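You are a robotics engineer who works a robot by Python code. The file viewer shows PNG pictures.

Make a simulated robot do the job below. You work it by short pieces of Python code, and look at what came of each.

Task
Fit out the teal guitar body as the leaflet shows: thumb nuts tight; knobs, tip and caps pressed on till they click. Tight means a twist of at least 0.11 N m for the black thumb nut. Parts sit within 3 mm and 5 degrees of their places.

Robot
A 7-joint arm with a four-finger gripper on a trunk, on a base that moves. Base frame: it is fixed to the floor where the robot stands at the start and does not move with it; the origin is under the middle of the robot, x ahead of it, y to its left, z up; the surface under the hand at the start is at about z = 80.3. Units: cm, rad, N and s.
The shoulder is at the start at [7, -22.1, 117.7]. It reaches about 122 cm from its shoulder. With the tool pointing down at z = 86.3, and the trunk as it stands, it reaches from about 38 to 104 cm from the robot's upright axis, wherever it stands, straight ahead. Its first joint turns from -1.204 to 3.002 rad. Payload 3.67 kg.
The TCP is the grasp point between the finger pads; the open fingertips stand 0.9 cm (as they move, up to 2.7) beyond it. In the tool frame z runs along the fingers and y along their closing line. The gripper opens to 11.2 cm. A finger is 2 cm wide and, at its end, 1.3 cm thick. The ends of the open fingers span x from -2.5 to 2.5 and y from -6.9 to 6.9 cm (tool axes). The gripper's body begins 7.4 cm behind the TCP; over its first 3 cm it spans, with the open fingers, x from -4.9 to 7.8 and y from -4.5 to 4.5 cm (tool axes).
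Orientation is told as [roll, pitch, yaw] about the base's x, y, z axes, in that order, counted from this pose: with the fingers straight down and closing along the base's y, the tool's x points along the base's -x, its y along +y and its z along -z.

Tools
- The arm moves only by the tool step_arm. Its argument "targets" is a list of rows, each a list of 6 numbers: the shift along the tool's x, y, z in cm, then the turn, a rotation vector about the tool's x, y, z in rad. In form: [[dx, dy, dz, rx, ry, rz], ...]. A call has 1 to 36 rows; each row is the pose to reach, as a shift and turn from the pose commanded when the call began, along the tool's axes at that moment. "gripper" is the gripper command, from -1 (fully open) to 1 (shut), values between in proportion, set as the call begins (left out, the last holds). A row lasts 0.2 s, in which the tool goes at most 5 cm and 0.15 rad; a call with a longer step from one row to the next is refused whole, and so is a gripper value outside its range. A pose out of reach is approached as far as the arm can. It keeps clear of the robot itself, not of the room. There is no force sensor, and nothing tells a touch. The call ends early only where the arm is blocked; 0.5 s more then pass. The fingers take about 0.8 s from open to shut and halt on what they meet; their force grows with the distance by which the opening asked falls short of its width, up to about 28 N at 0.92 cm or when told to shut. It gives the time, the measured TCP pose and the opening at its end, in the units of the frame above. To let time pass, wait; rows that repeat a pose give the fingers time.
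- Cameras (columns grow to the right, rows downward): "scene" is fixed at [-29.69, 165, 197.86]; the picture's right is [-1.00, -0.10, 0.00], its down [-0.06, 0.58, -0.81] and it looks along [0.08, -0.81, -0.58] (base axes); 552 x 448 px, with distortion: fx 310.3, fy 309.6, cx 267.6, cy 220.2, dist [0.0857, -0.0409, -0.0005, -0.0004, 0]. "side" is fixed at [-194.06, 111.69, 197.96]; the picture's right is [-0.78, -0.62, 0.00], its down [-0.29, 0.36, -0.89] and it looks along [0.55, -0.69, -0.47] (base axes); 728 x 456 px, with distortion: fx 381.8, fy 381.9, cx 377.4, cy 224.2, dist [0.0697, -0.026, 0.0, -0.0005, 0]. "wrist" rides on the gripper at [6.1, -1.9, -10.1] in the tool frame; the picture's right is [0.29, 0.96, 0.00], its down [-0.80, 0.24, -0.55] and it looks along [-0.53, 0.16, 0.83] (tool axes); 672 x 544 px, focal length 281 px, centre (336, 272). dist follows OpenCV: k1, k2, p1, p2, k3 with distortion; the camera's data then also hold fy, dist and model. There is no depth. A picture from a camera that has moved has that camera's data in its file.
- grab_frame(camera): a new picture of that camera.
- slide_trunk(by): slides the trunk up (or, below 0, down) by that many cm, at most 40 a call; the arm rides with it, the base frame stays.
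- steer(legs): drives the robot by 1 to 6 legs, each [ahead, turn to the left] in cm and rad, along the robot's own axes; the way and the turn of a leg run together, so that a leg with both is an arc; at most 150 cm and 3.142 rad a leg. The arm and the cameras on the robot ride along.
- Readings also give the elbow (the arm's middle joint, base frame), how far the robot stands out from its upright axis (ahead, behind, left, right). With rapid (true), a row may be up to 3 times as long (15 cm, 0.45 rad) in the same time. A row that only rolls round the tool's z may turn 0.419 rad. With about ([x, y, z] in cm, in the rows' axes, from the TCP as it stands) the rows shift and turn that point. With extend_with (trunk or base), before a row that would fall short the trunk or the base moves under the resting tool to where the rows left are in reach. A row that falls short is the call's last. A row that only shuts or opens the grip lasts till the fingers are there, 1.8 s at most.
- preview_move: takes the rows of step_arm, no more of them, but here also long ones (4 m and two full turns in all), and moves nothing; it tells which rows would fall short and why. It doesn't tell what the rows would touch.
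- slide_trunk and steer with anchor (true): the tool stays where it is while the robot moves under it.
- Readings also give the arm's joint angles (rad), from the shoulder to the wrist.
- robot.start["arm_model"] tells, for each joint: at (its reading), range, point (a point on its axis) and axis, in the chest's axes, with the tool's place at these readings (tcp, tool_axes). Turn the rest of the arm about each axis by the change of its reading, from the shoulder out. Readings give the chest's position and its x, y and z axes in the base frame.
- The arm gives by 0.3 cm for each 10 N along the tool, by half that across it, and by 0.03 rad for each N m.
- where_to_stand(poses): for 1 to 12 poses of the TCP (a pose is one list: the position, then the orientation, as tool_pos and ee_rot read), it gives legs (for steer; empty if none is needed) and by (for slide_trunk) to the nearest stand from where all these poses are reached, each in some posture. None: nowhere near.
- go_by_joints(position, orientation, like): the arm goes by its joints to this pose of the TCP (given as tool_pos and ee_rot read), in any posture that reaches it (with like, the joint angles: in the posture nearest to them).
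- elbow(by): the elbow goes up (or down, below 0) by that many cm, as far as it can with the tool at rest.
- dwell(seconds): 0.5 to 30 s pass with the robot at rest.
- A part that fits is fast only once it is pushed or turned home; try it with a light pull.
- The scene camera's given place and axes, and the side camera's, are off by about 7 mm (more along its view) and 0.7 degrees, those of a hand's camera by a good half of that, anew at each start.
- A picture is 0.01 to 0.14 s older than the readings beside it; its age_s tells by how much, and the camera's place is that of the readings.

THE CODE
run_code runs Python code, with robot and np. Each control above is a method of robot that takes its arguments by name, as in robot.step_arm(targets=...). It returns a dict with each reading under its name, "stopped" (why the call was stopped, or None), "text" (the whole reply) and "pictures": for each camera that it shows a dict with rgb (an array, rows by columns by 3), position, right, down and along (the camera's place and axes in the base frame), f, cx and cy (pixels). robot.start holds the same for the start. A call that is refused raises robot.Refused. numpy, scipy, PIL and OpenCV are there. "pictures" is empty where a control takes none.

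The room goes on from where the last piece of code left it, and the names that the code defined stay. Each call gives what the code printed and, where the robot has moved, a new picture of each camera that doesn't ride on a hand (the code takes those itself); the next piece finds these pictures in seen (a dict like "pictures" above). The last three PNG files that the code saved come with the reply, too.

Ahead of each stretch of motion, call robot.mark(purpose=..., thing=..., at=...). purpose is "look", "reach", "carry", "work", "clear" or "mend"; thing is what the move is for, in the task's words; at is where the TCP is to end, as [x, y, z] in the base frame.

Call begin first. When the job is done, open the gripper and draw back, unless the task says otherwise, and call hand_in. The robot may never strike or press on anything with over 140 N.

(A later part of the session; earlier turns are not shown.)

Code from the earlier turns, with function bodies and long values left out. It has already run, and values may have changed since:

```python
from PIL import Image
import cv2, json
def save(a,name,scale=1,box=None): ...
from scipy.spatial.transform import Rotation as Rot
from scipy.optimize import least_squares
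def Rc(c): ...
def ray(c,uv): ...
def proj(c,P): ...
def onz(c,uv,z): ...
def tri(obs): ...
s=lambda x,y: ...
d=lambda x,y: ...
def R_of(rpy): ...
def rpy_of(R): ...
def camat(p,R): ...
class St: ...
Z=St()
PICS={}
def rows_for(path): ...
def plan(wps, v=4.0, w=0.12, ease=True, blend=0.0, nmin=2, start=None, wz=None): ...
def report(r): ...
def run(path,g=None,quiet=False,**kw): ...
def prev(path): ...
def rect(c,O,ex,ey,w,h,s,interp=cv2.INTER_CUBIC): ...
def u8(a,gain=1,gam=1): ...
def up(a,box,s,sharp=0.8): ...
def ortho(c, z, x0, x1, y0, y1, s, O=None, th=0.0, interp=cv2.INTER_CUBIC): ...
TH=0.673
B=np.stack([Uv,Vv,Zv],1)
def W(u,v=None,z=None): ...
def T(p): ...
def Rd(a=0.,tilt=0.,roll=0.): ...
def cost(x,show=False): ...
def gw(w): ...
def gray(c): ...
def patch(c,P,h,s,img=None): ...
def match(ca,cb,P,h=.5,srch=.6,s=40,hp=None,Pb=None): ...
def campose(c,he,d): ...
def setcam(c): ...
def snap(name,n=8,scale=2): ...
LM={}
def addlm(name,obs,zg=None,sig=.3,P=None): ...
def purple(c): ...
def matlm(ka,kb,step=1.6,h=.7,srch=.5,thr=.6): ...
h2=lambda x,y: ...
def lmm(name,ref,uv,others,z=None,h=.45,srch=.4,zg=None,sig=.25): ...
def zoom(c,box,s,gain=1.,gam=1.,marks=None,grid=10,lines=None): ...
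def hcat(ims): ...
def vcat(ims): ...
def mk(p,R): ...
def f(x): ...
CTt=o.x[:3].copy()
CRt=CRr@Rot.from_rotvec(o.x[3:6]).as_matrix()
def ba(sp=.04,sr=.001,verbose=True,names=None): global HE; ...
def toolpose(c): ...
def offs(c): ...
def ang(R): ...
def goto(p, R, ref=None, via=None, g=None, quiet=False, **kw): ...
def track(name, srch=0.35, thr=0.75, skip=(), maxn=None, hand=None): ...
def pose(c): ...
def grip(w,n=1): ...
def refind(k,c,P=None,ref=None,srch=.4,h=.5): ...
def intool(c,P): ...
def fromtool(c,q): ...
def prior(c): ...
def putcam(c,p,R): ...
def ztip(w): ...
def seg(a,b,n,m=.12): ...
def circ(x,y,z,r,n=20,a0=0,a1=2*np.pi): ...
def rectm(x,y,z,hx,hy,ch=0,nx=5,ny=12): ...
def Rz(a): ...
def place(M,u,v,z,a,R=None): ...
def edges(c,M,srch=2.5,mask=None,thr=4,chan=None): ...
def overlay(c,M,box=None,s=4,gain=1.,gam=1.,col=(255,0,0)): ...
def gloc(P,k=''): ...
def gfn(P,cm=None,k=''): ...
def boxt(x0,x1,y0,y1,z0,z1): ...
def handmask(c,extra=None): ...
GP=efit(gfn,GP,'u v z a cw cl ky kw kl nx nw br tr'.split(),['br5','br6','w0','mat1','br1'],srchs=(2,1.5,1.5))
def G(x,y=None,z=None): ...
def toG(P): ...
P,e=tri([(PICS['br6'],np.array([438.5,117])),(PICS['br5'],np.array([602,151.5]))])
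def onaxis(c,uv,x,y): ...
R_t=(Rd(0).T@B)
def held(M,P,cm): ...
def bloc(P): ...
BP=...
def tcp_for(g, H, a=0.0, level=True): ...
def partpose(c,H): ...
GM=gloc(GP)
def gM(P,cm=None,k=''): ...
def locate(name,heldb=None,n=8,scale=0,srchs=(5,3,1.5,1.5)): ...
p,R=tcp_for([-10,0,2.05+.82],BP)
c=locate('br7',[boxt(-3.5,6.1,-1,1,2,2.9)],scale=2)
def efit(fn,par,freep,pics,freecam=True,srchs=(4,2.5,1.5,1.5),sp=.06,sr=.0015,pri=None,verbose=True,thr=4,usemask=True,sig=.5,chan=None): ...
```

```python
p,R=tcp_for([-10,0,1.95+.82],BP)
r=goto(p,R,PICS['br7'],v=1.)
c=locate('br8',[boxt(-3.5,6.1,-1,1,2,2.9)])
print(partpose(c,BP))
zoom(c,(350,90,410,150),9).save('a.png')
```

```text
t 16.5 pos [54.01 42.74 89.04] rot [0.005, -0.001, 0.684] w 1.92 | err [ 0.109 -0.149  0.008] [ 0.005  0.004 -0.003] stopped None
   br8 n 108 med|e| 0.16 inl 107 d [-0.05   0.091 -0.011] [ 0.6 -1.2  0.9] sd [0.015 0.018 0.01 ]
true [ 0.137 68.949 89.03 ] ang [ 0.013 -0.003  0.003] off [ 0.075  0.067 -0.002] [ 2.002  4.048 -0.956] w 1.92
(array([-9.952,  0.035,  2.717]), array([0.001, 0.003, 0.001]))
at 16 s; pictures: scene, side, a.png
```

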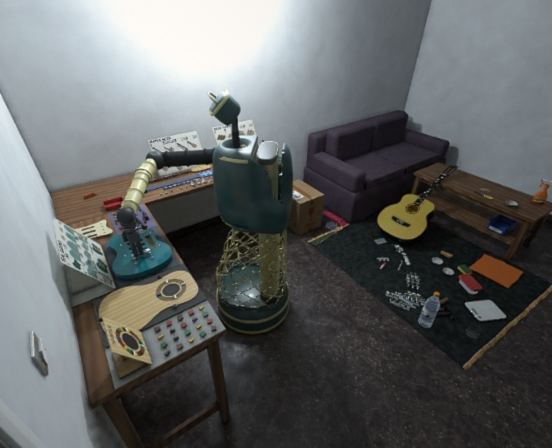

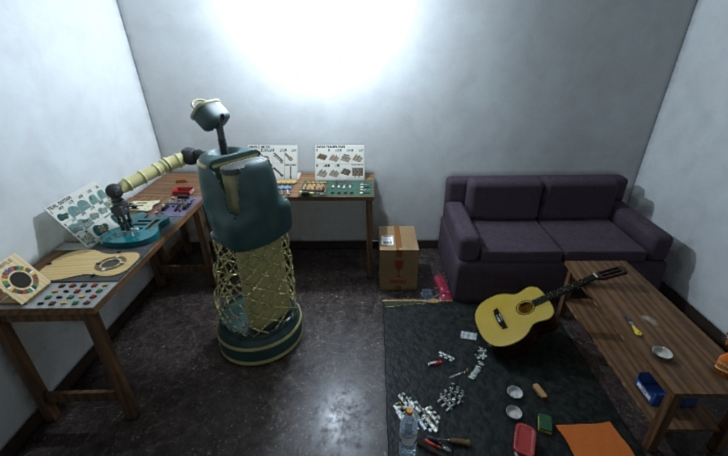

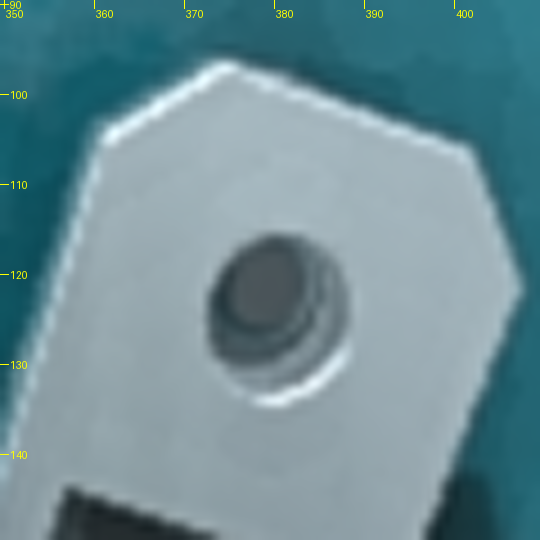

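```python
p,R=tcp_for([-10,0,.66+.82],BP)
r=goto(p,R,PICS['br8'],v=.4)
c=locate('br9',[boxt(-3.5,6.1,-1,1,2,2.9)])
BP2=efit(lambda P,cm,k:held(bloc(P),P,cm),BP,'x y h rx rz'.split(),['br9'],freecam=False,usemask=False,srchs=(3,2,1.5))
print(partpose(c,BP2))
zoom(c,(250,60,520,330),4).save('a.png')
```

```text
t 17.5 pos [53.84 42.94 88.  ] rot [-0.003, 0.003, 0.688] w 1.92 | err [-0.002  0.032  0.206] [-0.001  0.003  0.002] stopped None
   br9 n 102 med|e| 0.17 inl 101 d [-0.014  0.024 -0.047] [-0.3 -0.9 -1.4] sd [0.014 0.016 0.01 ]
true [ 0.071 68.959 87.892] ang [ 0.013  0.003 -0.005] off [0.061 0.111 0.098] [-3.006 -0.52  -0.163] w 1.92
x=0.023(0.005) y=-1.263(0.006) h=-2.065(0.023) rx=-0.006(0.005) rz=-0.003(0.002)
   br9 n 108 med|e| 0.19 inl 86
(array([-10.   ,   0.034,   1.599]), array([-0.009, -0.005,  0.001]))
at 18 s; pictures: scene, side, a.png
```

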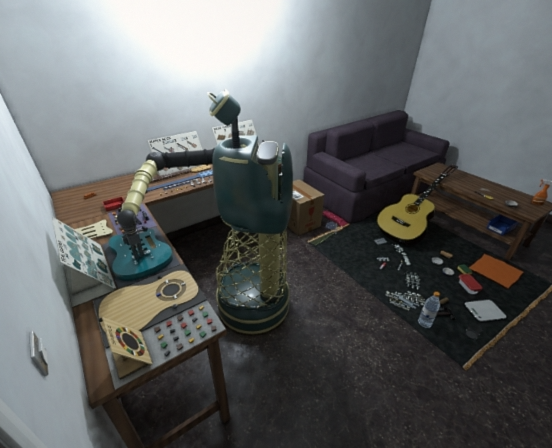

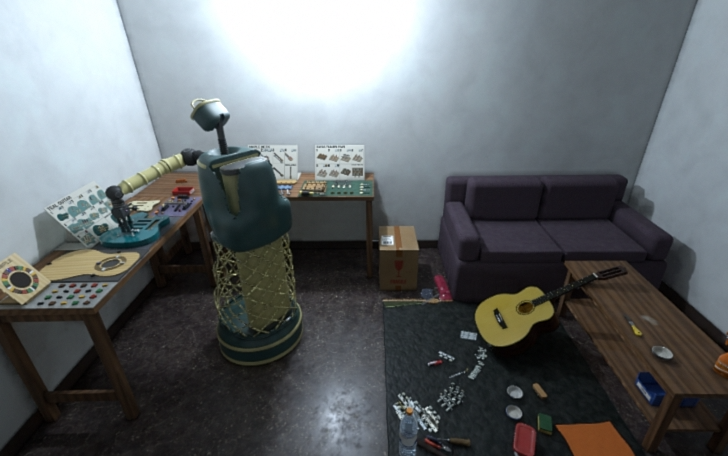

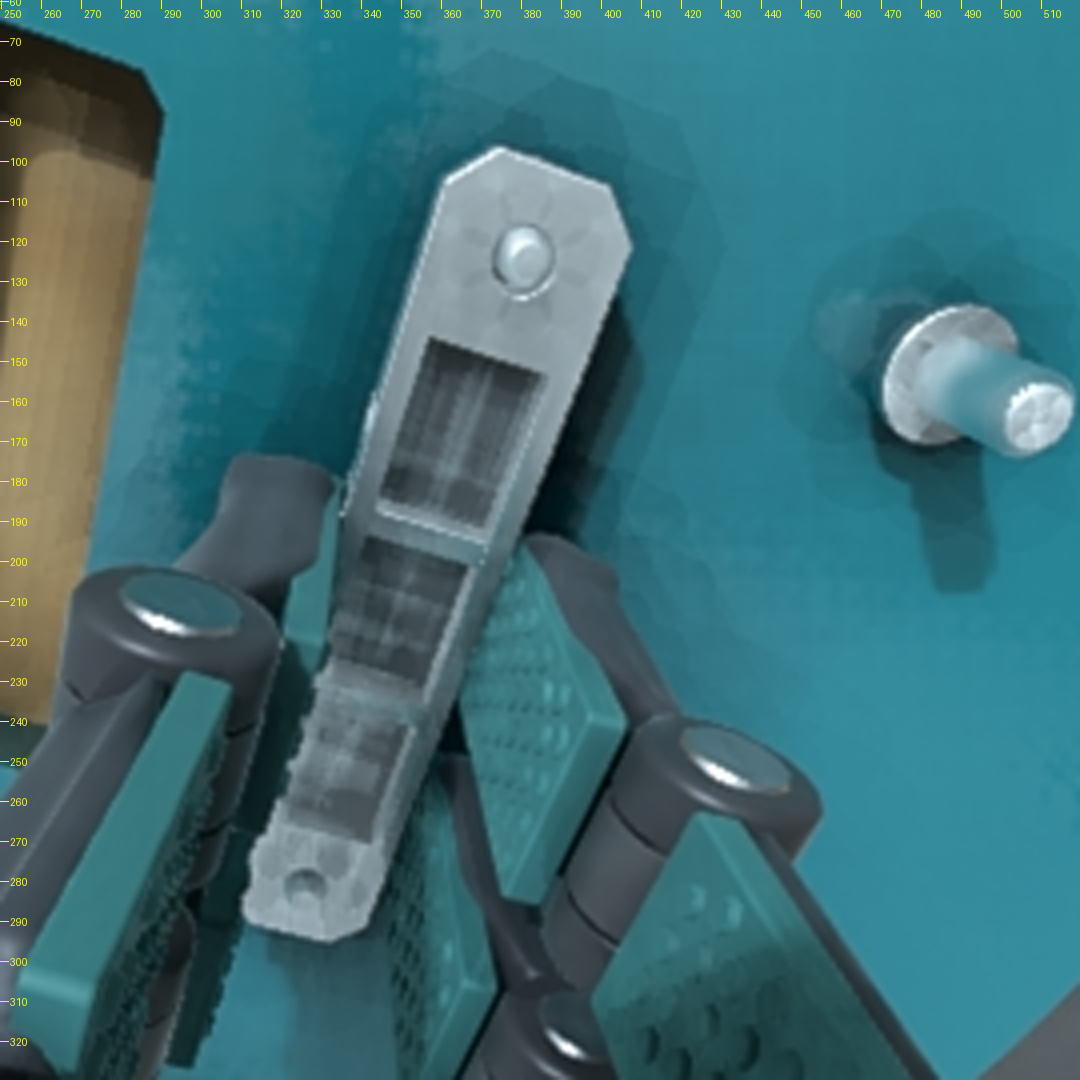

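```python
# mat height and poses of the mat pictures, tied to the guitar-fitted ones
def pnp(c,P,uv,sig=.25,sp=.06,sr=.0015):
    p0,R0_=prior(c);x=np.r_[c['position']-p0,Rot.from_matrix(Rc(c)@R0_.T).as_rotvec()];ps=np.r_[[sp]*3,[sr]*3]
    f=lambda x:(proj(mk(p0+x[:3],Rot.from_rotvec(x[3:]).as_matrix()@R0_),P)-uv).ravel()
    for it in range(10):
        e=f(x);J=np.stack([(f(x+1e-5*d)-e)/1e-5 for d in np.eye(6)],1);n=np.repeat(np.linalg.norm(e.reshape(-1,2),axis=1),2)
        w=1/(1+(n/(.4*(1+8*.5**it)))**2)/sig**2;H=J.T@(J*w[:,None])+np.diag(1/ps**2);x=x+np.linalg.solve(H,-J.T@(w*e)-x/ps**2)
    putcam(c,p0+x[:3],Rot.from_rotvec(x[3:]).as_matrix()@R0_)
    return x,n[::2],np.sqrt(np.diag(np.linalg.inv(H)))
zs=[tri([(PICS[k],l['obs'][k]) for k in('mat1','br1')])[0][2] for n,l in LM.items() if l['zg']=='mat' and 'mat1' in l['obs'] and 'br1' in l['obs']]
print(np.round(zs,2),np.median(zs))
for g in('putop','brtop','tptop','pgtop'):
    print(g,[round(tri([(PICS[k],l['obs'][k]) for k in('mat1','br1')])[0][2],2) for n,l in LM.items() if l['zg']==g])
ZM=80.3
MS=40;MU0,MU1,MV0,MV1=29.5,62.,50.,75.
MOS=np.zeros((int((MV1-MV0)*MS),int((MU1-MU0)*MS)),np.float32);MOSQ=np.zeros_like(MOS)
def matview(c):
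    X,Y=np.meshgrid(np.arange(MOS.shape[1])/MS+MU0,MV1-np.arange(MOS.shape[0])/MS)
    P=W(np.stack([X,Y,0*X+ZM],-1).reshape(-1,3));front=((P-c['position'])@c['along']>2).reshape(X.shape)
    uv=proj(c,P).reshape(X.shape+(2,)).astype(np.float32)
    g=cv2.remap(gray(c),uv[...,0],uv[...,1],cv2.INTER_CUBIC)
    m=(cv2.remap(purple(c)*(1-handmask(c)),uv[...,0],uv[...,1],cv2.INTER_LINEAR)>.9)&front
    m=cv2.erode(m.astype(np.uint8),np.ones((7,7),np.uint8)).astype(np.float32)
    lo=cv2.GaussianBlur(g*m,(0,0),8)/(cv2.GaussianBlur(m,(0,0),8)+1e-6);hp=np.clip(cv2.GaussianBlur(g,(0,0),1.)/(lo+1)-1,-.15,.15)*m
    du=np.gradient(uv,axis=1);dv=np.gradient(uv,axis=0);q=np.sqrt(np.abs(du[...,0]*dv[...,1]-du[...,1]*dv[...,0]))*MS*m
    return hp.astype(np.float32),m,q
def addmos(c):
    hp,m,q=matview(c);s=q>MOSQ*1.25;MOS[s]=hp[s];MOSQ[s]=q[s]
def locmat(c,add=True,srch=.45,verbose=True):
    for it in range(2):
        hp,m,q=matview(c);P=[];uv=[];h=24;s=int(srch*MS) if it==0 else 5
        for y in range(h+s,MOS.shape[0]-h-s,26):
            for x in range(h+s,MOS.shape[1]-h-s,26):
                if m[y-h:y+h+1,x-h:x+h+1].mean()<.8 or (MOSQ[y-h:y+h+1,x-h:x+h+1]>0).mean()<.8: continue
                mm=cv2.matchTemplate(MOS[y-h-s:y+h+s+1,x-h-s:x+h+s+1],hp[y-h:y+h+1,x-h:x+h+1],cv2.TM_CCOEFF_NORMED)
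                j,i=np.unravel_index(mm.argmax(),mm.shape)
                if mm[j,i]<.45 or not(0<i<2*s and 0<j<2*s): continue
                dx=.5*(mm[j,i-1]-mm[j,i+1])/(mm[j,i-1]-2*mm[j,i]+mm[j,i+1]);dy=.5*(mm[j-1,i]-mm[j+1,i])/(mm[j-1,i]-2*mm[j,i]+mm[j+1,i])
                uv.append(proj(c,W(MU0+x/MS,MV1-y/MS,ZM)));P.append(W(MU0+(x+i+dx-s)/MS,MV1-(y+j+dy-s)/MS,ZM))
        if len(P)<4: print('locmat: too few',len(P)); return
        x,n,sd=pnp(c,np.array(P),np.array(uv))
    if verbose: print('   mat n',len(P),'med',np.median(n).round(2),'d',x[:3]@B,(x[3:]@B*1000).round(1),'sd',sd[:3])
    if add: addmos(c)
for k in('br1','br2','br3'): PICS[k].setdefault('held',[])
addmos(PICS['br1']);locmat(PICS['mat1'])
for k in('br2','br3','br4'): locmat(PICS[k])
Image.fromarray(u8(128+MOS*800)).save('a.png')
hcat([zoom(PICS['mat1'],(210,190,390,240),8),]).save('b.png')
vcat([zoom(PICS['br1'],(20,220,200,310),8),zoom(PICS['br2'],(90,300,170,360),8)]).save('c.png')
```

```text
[80.26 80.25 80.25 80.25 80.25 80.24 80.23 80.25 80.25 80.25 80.26 80.25] 80.25009975603237
putop [np.float64(82.98), np.float64(82.98), np.float64(82.99), np.float64(82.96), np.float64(82.97), np.float64(82.96), np.float64(82.99), np.float64(82.99), np.float64(82.99)]
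brtop [np.float64(81.03), np.float64(81.06)]
tptop [np.float64(81.23), np.float64(81.43)]
pgtop [np.float64(81.66), np.float64(81.64)]
   mat n 277 med 0.07 d [-0.008 -0.042 -0.002] [-1.4 -1.5 -0.3] sd [0.022 0.025 0.006]
   mat n 192 med 0.08 d [-0.008 -0.057 -0.014] [-1.1 -1.2  0.3] sd [0.005 0.005 0.004]
   mat n 180 med 0.07 d [-0.002 -0.042 -0.025] [ 0.6 -1.2  0.8] sd [0.004 0.005 0.004]
   mat n 179 med 0.07 d [-0.015 -0.081 -0.093] [-0.4  0.1 -0. ] sd [0.004 0.006 0.004]
at 18 s; pictures: a.png, b.png, c.png
```

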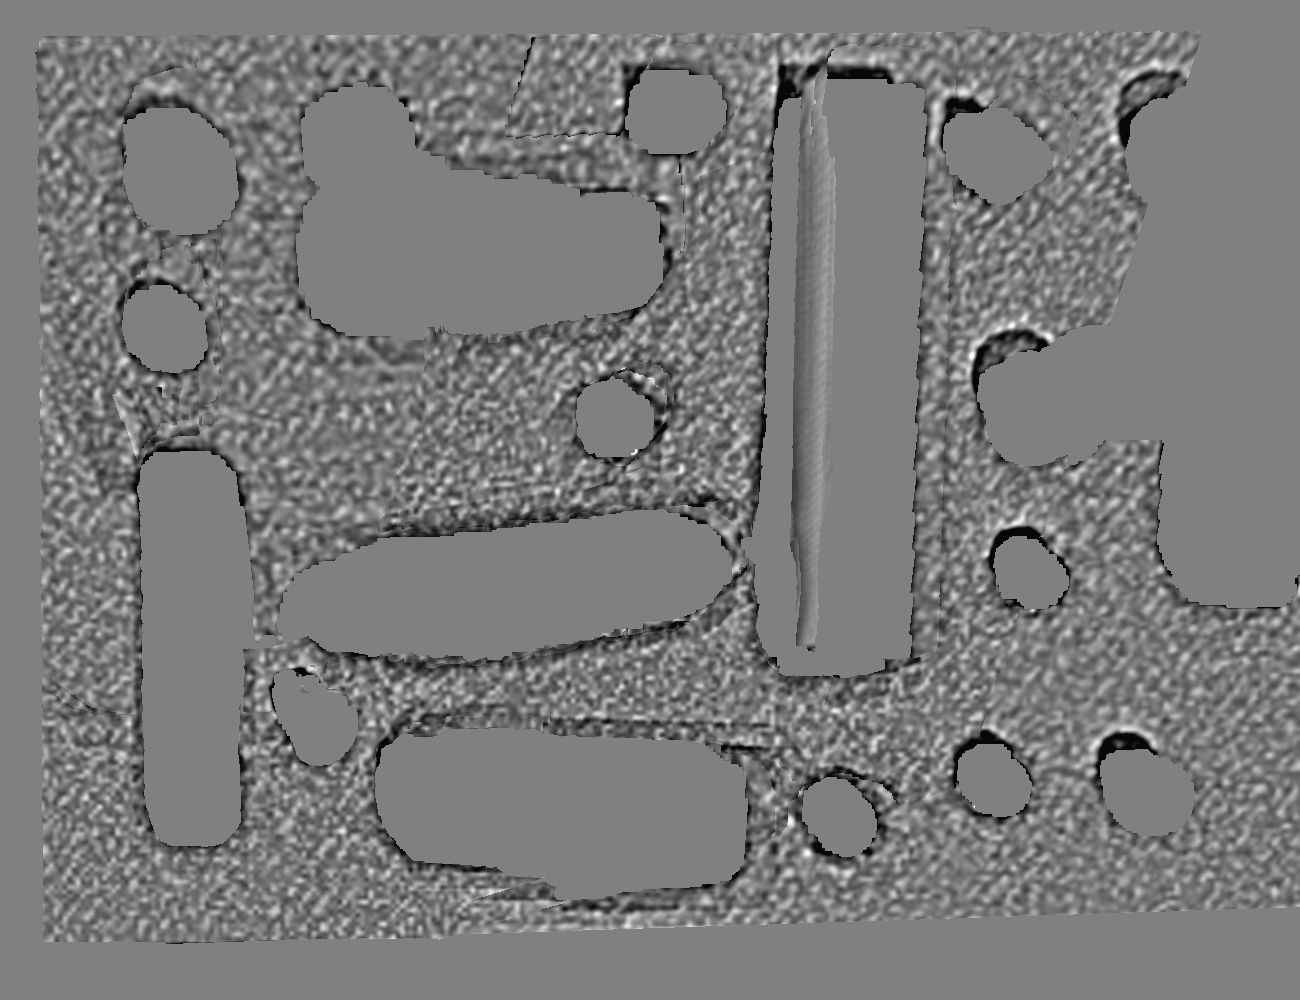

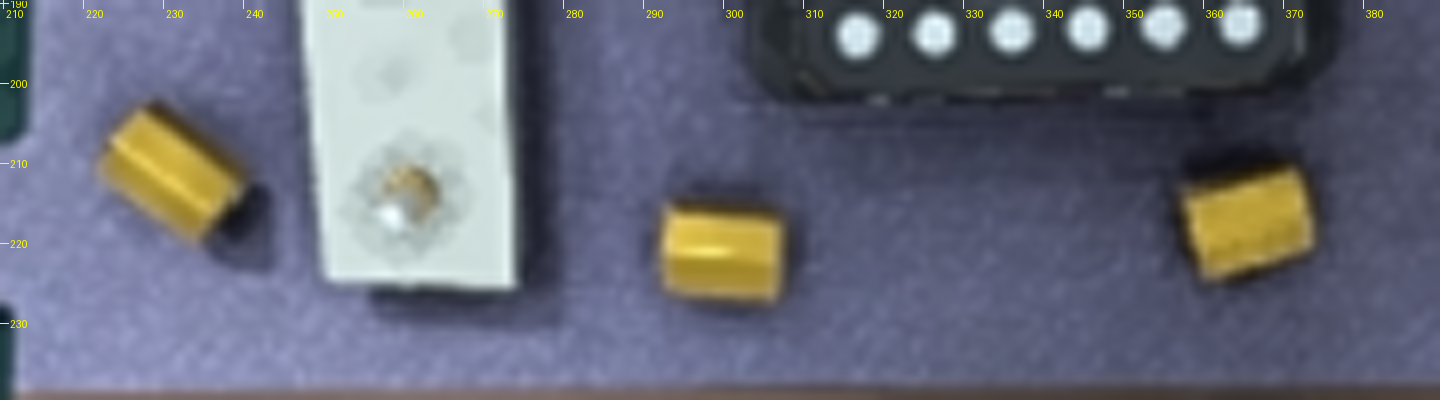

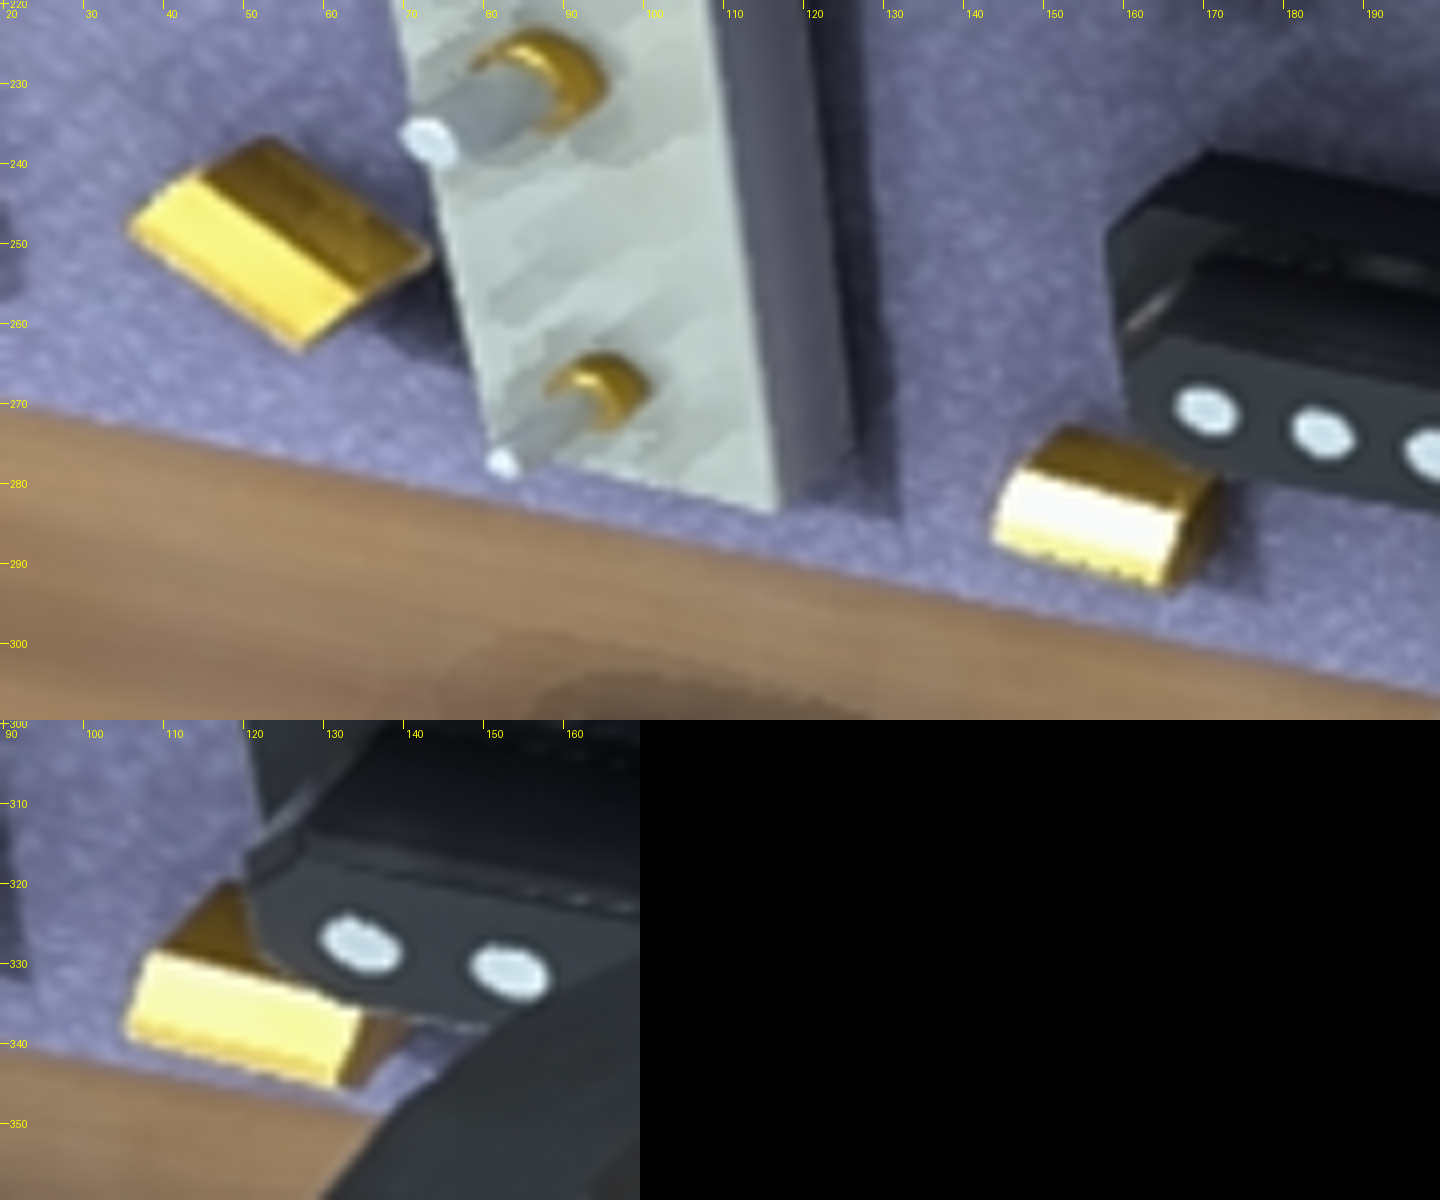

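```python
HC={}
def sil(Vw,cm,key,n=5):
    if key not in HC: HC[key]=cv2.convexHull(proj(cm,Vw).astype(np.float32),returnPoints=False).ravel()
    h=HC[key];return np.concatenate([seg(Vw[a],Vw[b],n,min(.1,np.linalg.norm(Vw[a]-Vw[b])/4)) for a,b in zip(h,np.roll(h,-1))])
def pl(V,u,v,z,a): return np.array(V,float)@(B@Rz(a)).T+W(u,v,z)
def sadV(P): return np.array([(sx*x,sy*P['L'],z) for sy in(-1,1) for sx in(-1,1) for x,z in((P['Wd'],0),(P['Wd'],P['h1']),(P['t'],P['h2']))])
SD=dict(L=.87,Wd=.6,h1=.75,h2=1.15,t=.2,u1=38.2,v1=71.1,a1=np.pi/2+.26,u2=45.9,v2=71.6,a2=np.pi/2-.03,u3=53.8,v3=70.5,a3=np.pi/4)
def sadfn(P,cm,k,which={'mat1':(1,2,3),'br1':(2,3)}):
    return np.concatenate([sil(pl(sadV(P),P[f'u{i}'],P[f'v{i}'],ZM,P[f'a{i}']),cm,(k,i)) for i in which[k]])
for it in range(2):
    HC.clear();SD=efit(sadfn,SD,list(SD),['mat1','br1'],freecam=False,srchs=(3,2,1.5),pri=dict(t=.1,h1=.2))
hcat([overlay(PICS['br1'],sadfn(SD,PICS['br1'],'br1'),(20,220,190,310),8)]).save('a.png')
# pickups
def octa(hx,hy,ch,z): return [(hx-ch,-hy,z),(hx,-hy+ch,z),(hx,hy-ch,z),(hx-ch,hy,z),(-hx+ch,hy,z),(-hx,hy-ch,z),(-hx,-hy+ch,z),(-hx+ch,-hy,z)]
def poles(P): return np.concatenate([circ(0,(k-2.5)*P['ps'],P['H'],P['pr'],10) for k in range(6)])
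PU=dict(ps=1.04,pr=.27,H=2.7,uA=43.65,vA=54.7,aA=np.pi/2-.01,uB=41.2,vB=68.45,aB=np.pi/2+.04)
def pufn(P,cm,k): return np.concatenate([place(poles(P),P['u'+s],P['v'+s],ZM,P['a'+s]) for s in 'AB'])
PU=efit(pufn,PU,list(PU),['mat1','br1','br2','br3'],freecam=False,srchs=(5,3,2,1.5))
vcat([zoom(PICS['br2'],(0,0,290,140),5,1.6,.8),zoom(PICS['br2'],(100,270,240,350),8,1.6,.8)]).save('b.png')
Image.fromarray(u8(ortho(PICS['mat1'],ZM+1.2,30,62,50,75,48,th=TH),1.5,.8)).save('c.png')
```

```text
L=0.841(0.007) Wd=0.487(0.017) h1=1.064(0.051) h2=1.323(0.056) t=0.215(0.068) u1=38.584(0.017) v1=71.174(0.027) a1=1.852(0.042) u2=46.036(0.015) v2=71.601(0.022) a2=1.538(0.028) u3=54.002(0.019) v3=70.666(0.018) a3=0.748(0.019)
   mat1 n 99 med|e| 0.22 inl 78
   br1 n 64 med|e| 0.19 inl 59
L=0.831(0.005) Wd=0.223(0.014) h1=1.378(0.036) h2=1.386(0.026) t=0.302(0.036) u1=38.524(0.015) v1=71.334(0.022) a1=1.880(0.038) u2=46.297(0.011) v2=71.796(0.022) a2=1.394(0.025) u3=54.066(0.016) v3=70.725(0.016) a3=0.861(0.023)
   mat1 n 115 med|e| 0.15 inl 107
   br1 n 75 med|e| 0.25 inl 69
ps=1.037(0.001) pr=0.255(0.001) H=2.730(0.010) uA=43.618(0.006) vA=54.685(0.002) aA=1.557(0.001) uB=41.141(0.008) vB=68.320(0.015) aB=1.670(0.007)
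   mat1 n 109 med|e| 0.18 inl 95
   br1 n 78 med|e| 0.12 inl 78
   br2 n 63 med|e| 0.08 inl 62
   br3 n 45 med|e| 0.12 inl 41
at 18 s; pictures: a.png, b.png, c.png
```

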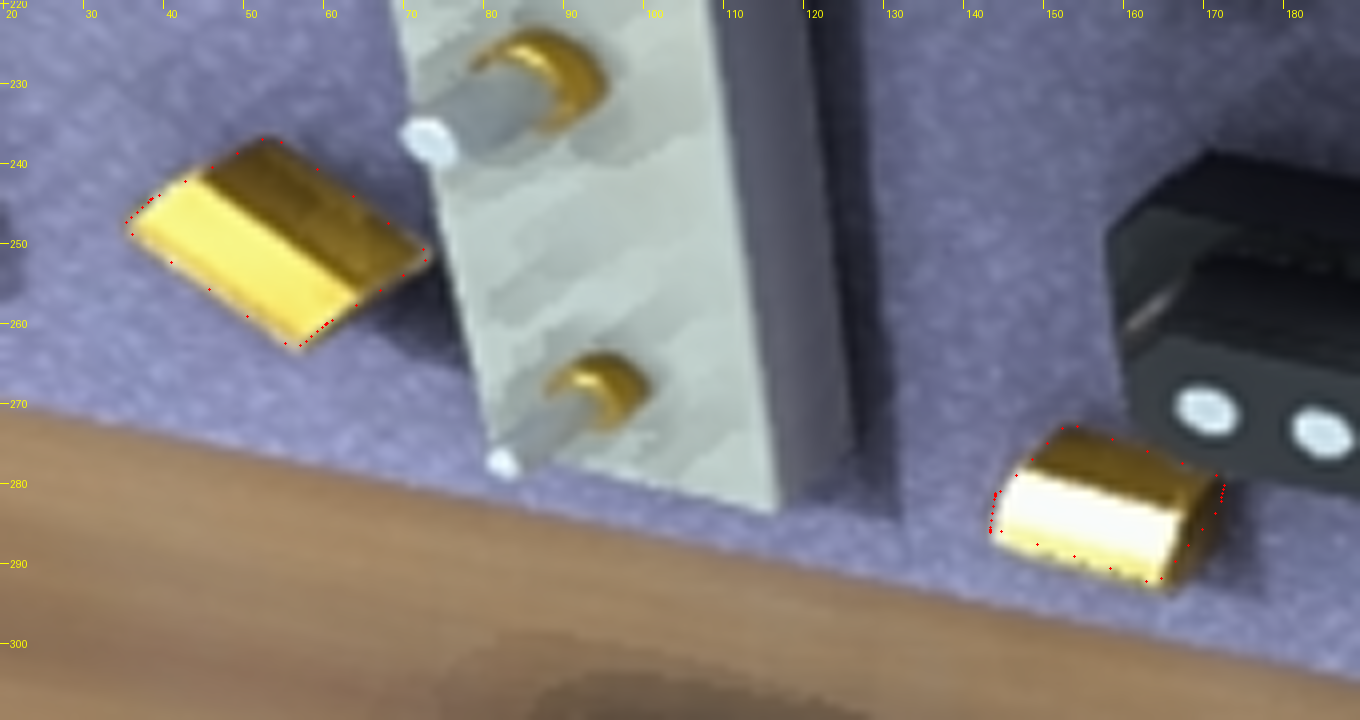

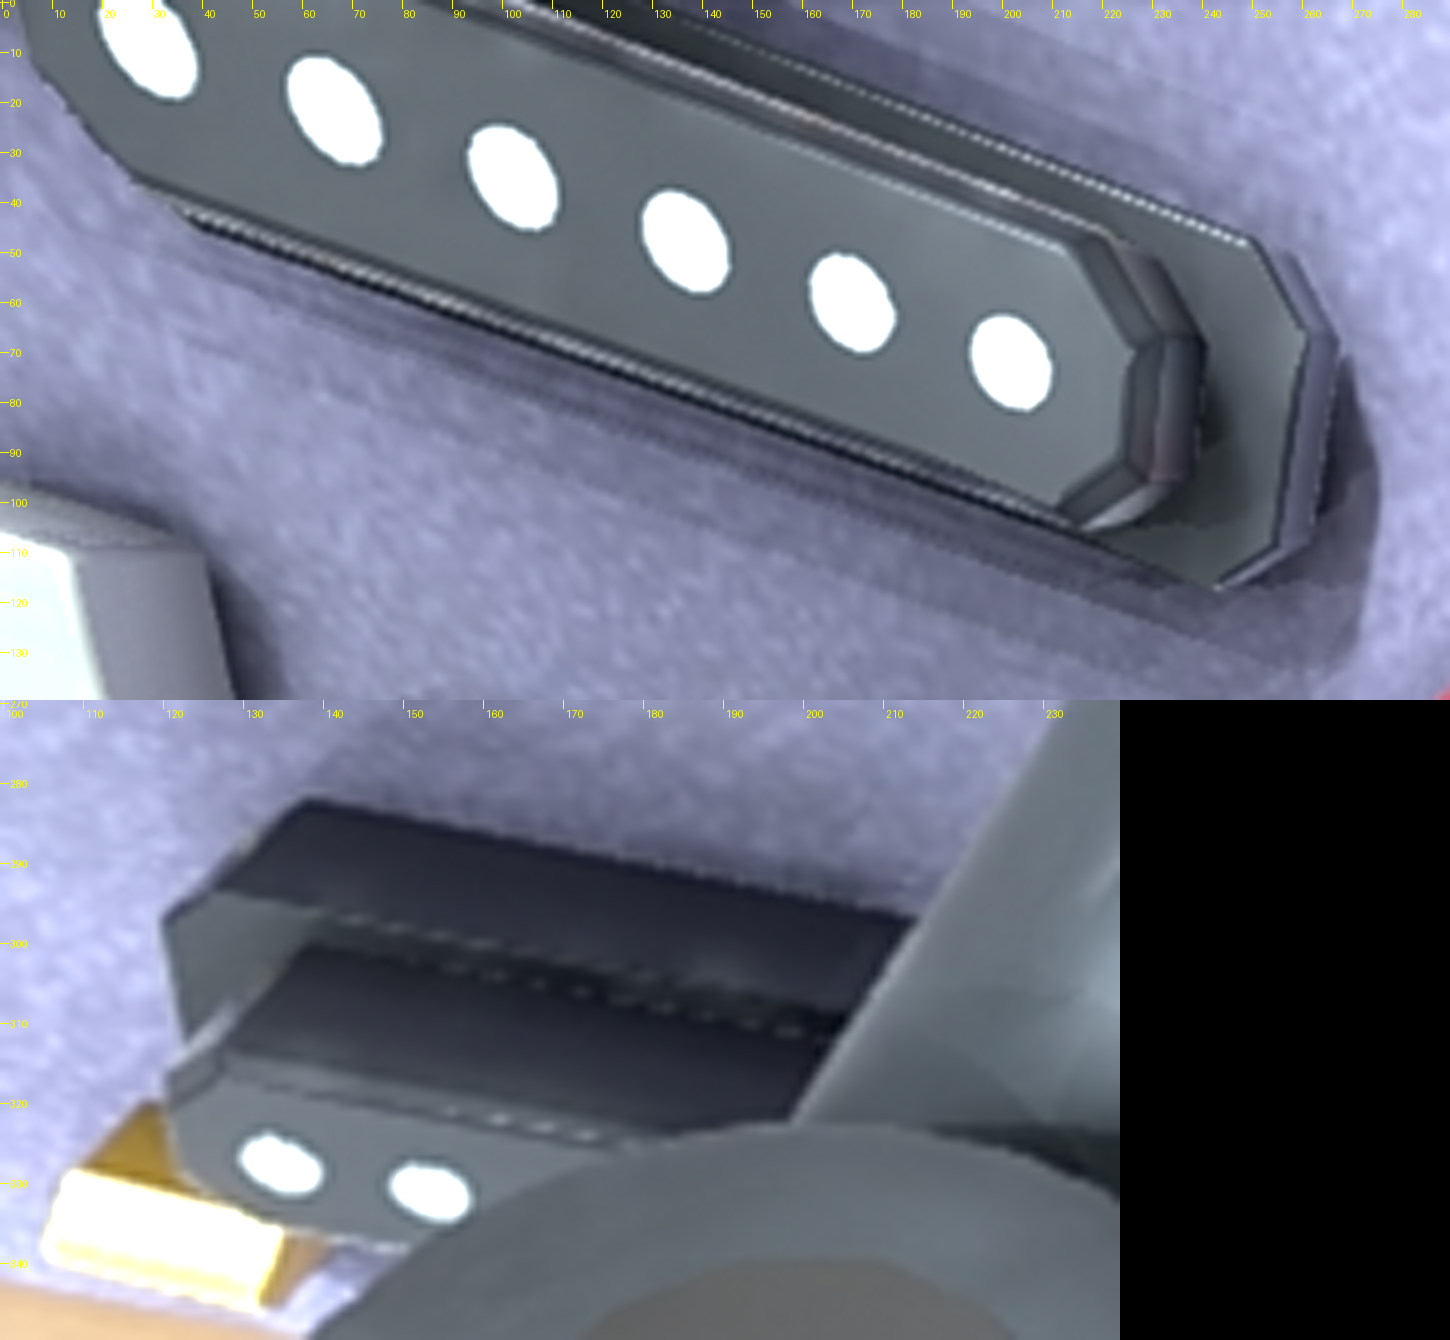

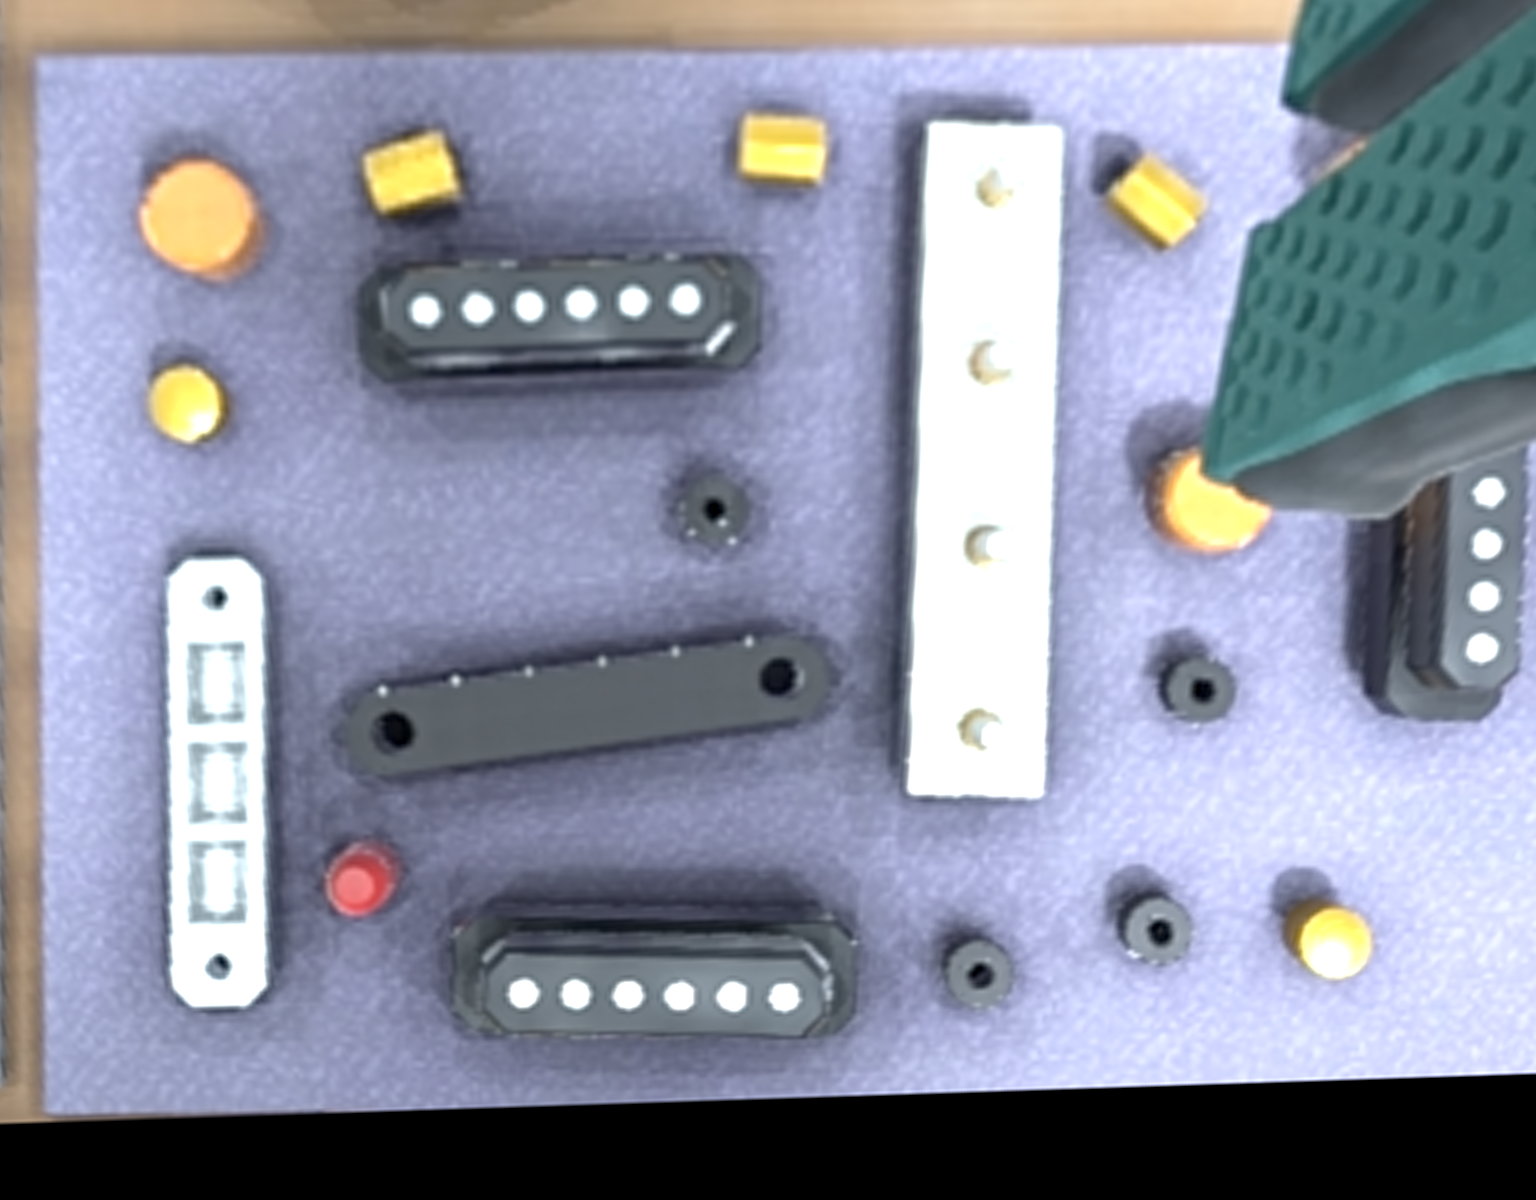

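```python
cur=lambda:T(Z.p)
robot.mark(purpose='clear',thing='bridge',at=list(map(float,Z.p+[0,0,3.5])))
r=grip(2.6)
robot.mark(purpose='reach',thing='saddle',at=list(map(float,W(38.14,72.54,83.63))))
q=cur()
r=goto([38.1,72.6,87.2],Rd(.28),None,via=[(q+[0,0,3.3],Z.R),([28,71.5,91],Rd(.22)),([36.5,72.5,90],Rd(.28))],v=3.6,blend=.7)
def locm(name,heldb=None,n=8,scale=0,add=True):
    c=snap(name,n,scale);c['held']=heldb or [];putcam(c,*prior(c));locmat(c,add);pose(c);return c
c=locm('s1a',scale=2)
```

```text
t 18.3 pos [54.1  42.97 87.72] rot [-0.003, 0.003, 0.688] w 2.53 | err [ 0.258  0.062 -0.074] [-0.001  0.003  0.002] stopped None
t 21.6 pos [80.58 15.37 87.  ] rot [0.002, 0.001, 0.951] w 2.53 | err [ 0.061 -0.092 -0.2  ] [ 0.     0.002 -0.002] stopped None
   mat n 186 med 0.11 d [ 0.027 -0.07   0.033] [ 1.4  1.3 -0.2] sd [0.007 0.012 0.002]
true [38.202 72.51  87.061] ang [ 0.278 -0.002  0.003] off [ 0.102 -0.09  -0.139] [ 0.721  3.391 -2.049] w 2.53
at 22 s; pictures: scene, side, s1a.png
```

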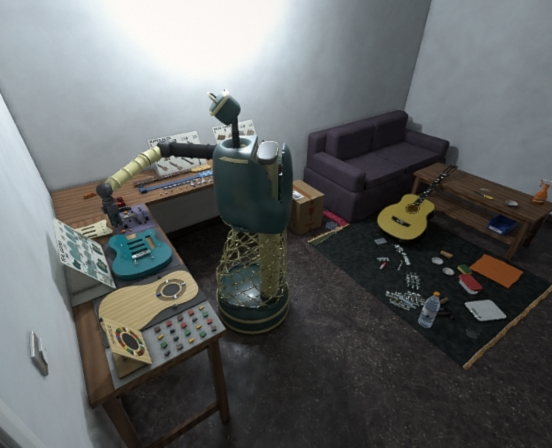

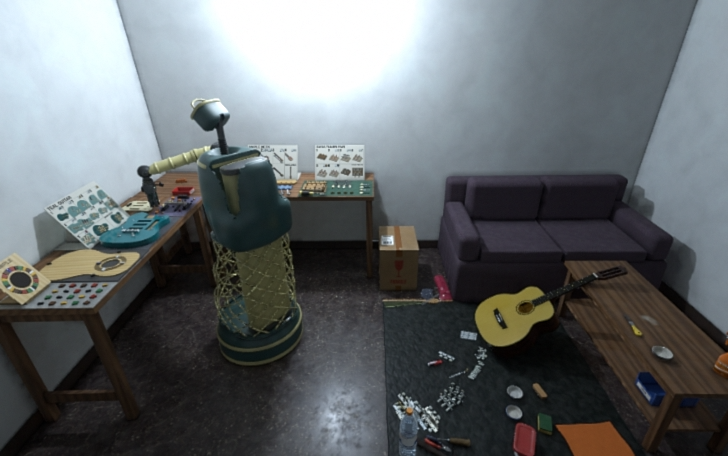

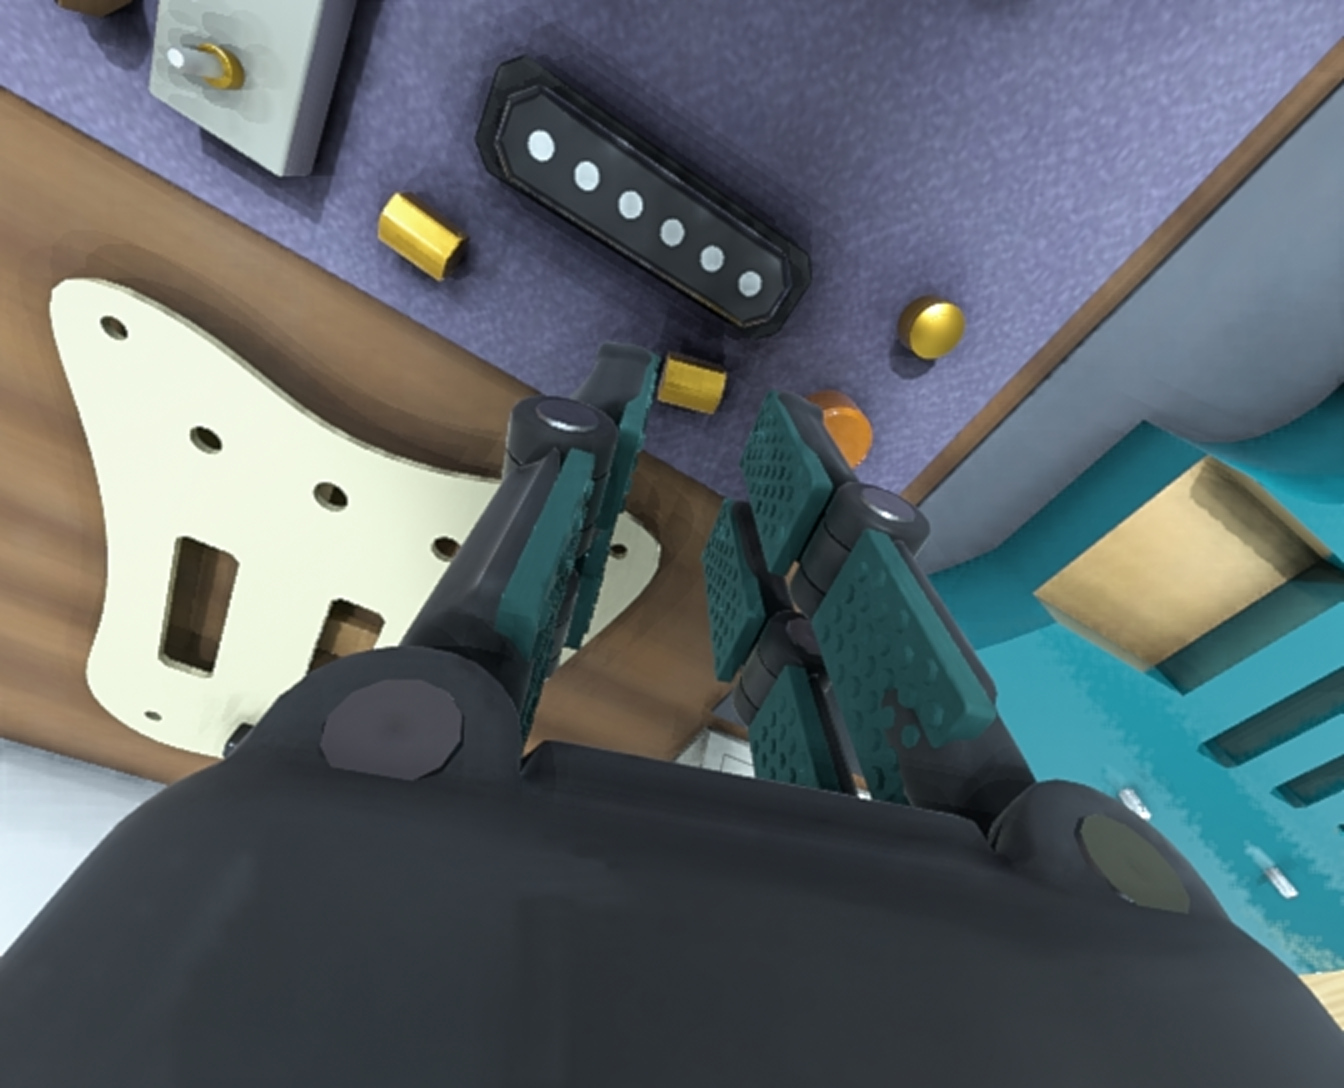

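```python
SD=dict(L=.85,Wd=.58,h0=.25,b=.45,h1=.95,h2=1.3,t=.15,u1=38.58,v1=71.15,a1=np.pi/2+.28,u2=46.05,v2=71.6,a2=np.pi/2-.03,u3=54.0,v3=70.66,a3=.76)
def sadV(P): return np.array([(sx*x,sy*P['L'],z) for sy in(-1,1) for sx in(-1,1) for x,z in((P['Wd'],P['h0']),(P['Wd'],P['h1']),(P['t'],P['h2']))])
def wire(V):
    i=lambda sy,sx,k:(sy*2+sx)*3+k
    o=[[V[i(sy,0,0)],V[i(sy,0,1)],V[i(sy,0,2)],V[i(sy,1,2)],V[i(sy,1,1)],V[i(sy,1,0)],V[i(sy,0,0)]] for sy in(0,1)]
    o+=[[V[i(0,sx,k)],V[i(1,sx,k)]] for sx in(0,1) for k in range(3)]
    return o
def showsad(c,P,i,s=14,lines=True,m=26):
    V=pl(sadV(P),P[f'u{i}'],P[f'v{i}'],ZM,P[f'a{i}']);u,v=proj(c,V.mean(0)).astype(int)
    return zoom(c,(u-m,v-m,u+m,v+m),s,1.2,.8,lines=[proj(c,np.array(l)) for l in wire(V)] if lines else None)
vcat([hcat([showsad(PICS[k],SD,i,10,l) for k,i in(('s1a',1),('s1a',2),('br1',3))]) for l in(0,1)]).save('a.png')
Image.fromarray(u8(ortho(c,81.65,30,54,64,82,55,th=TH),1.2,.9)).save('b.png')
```

```text
at 22 s; pictures: a.png, b.png
```

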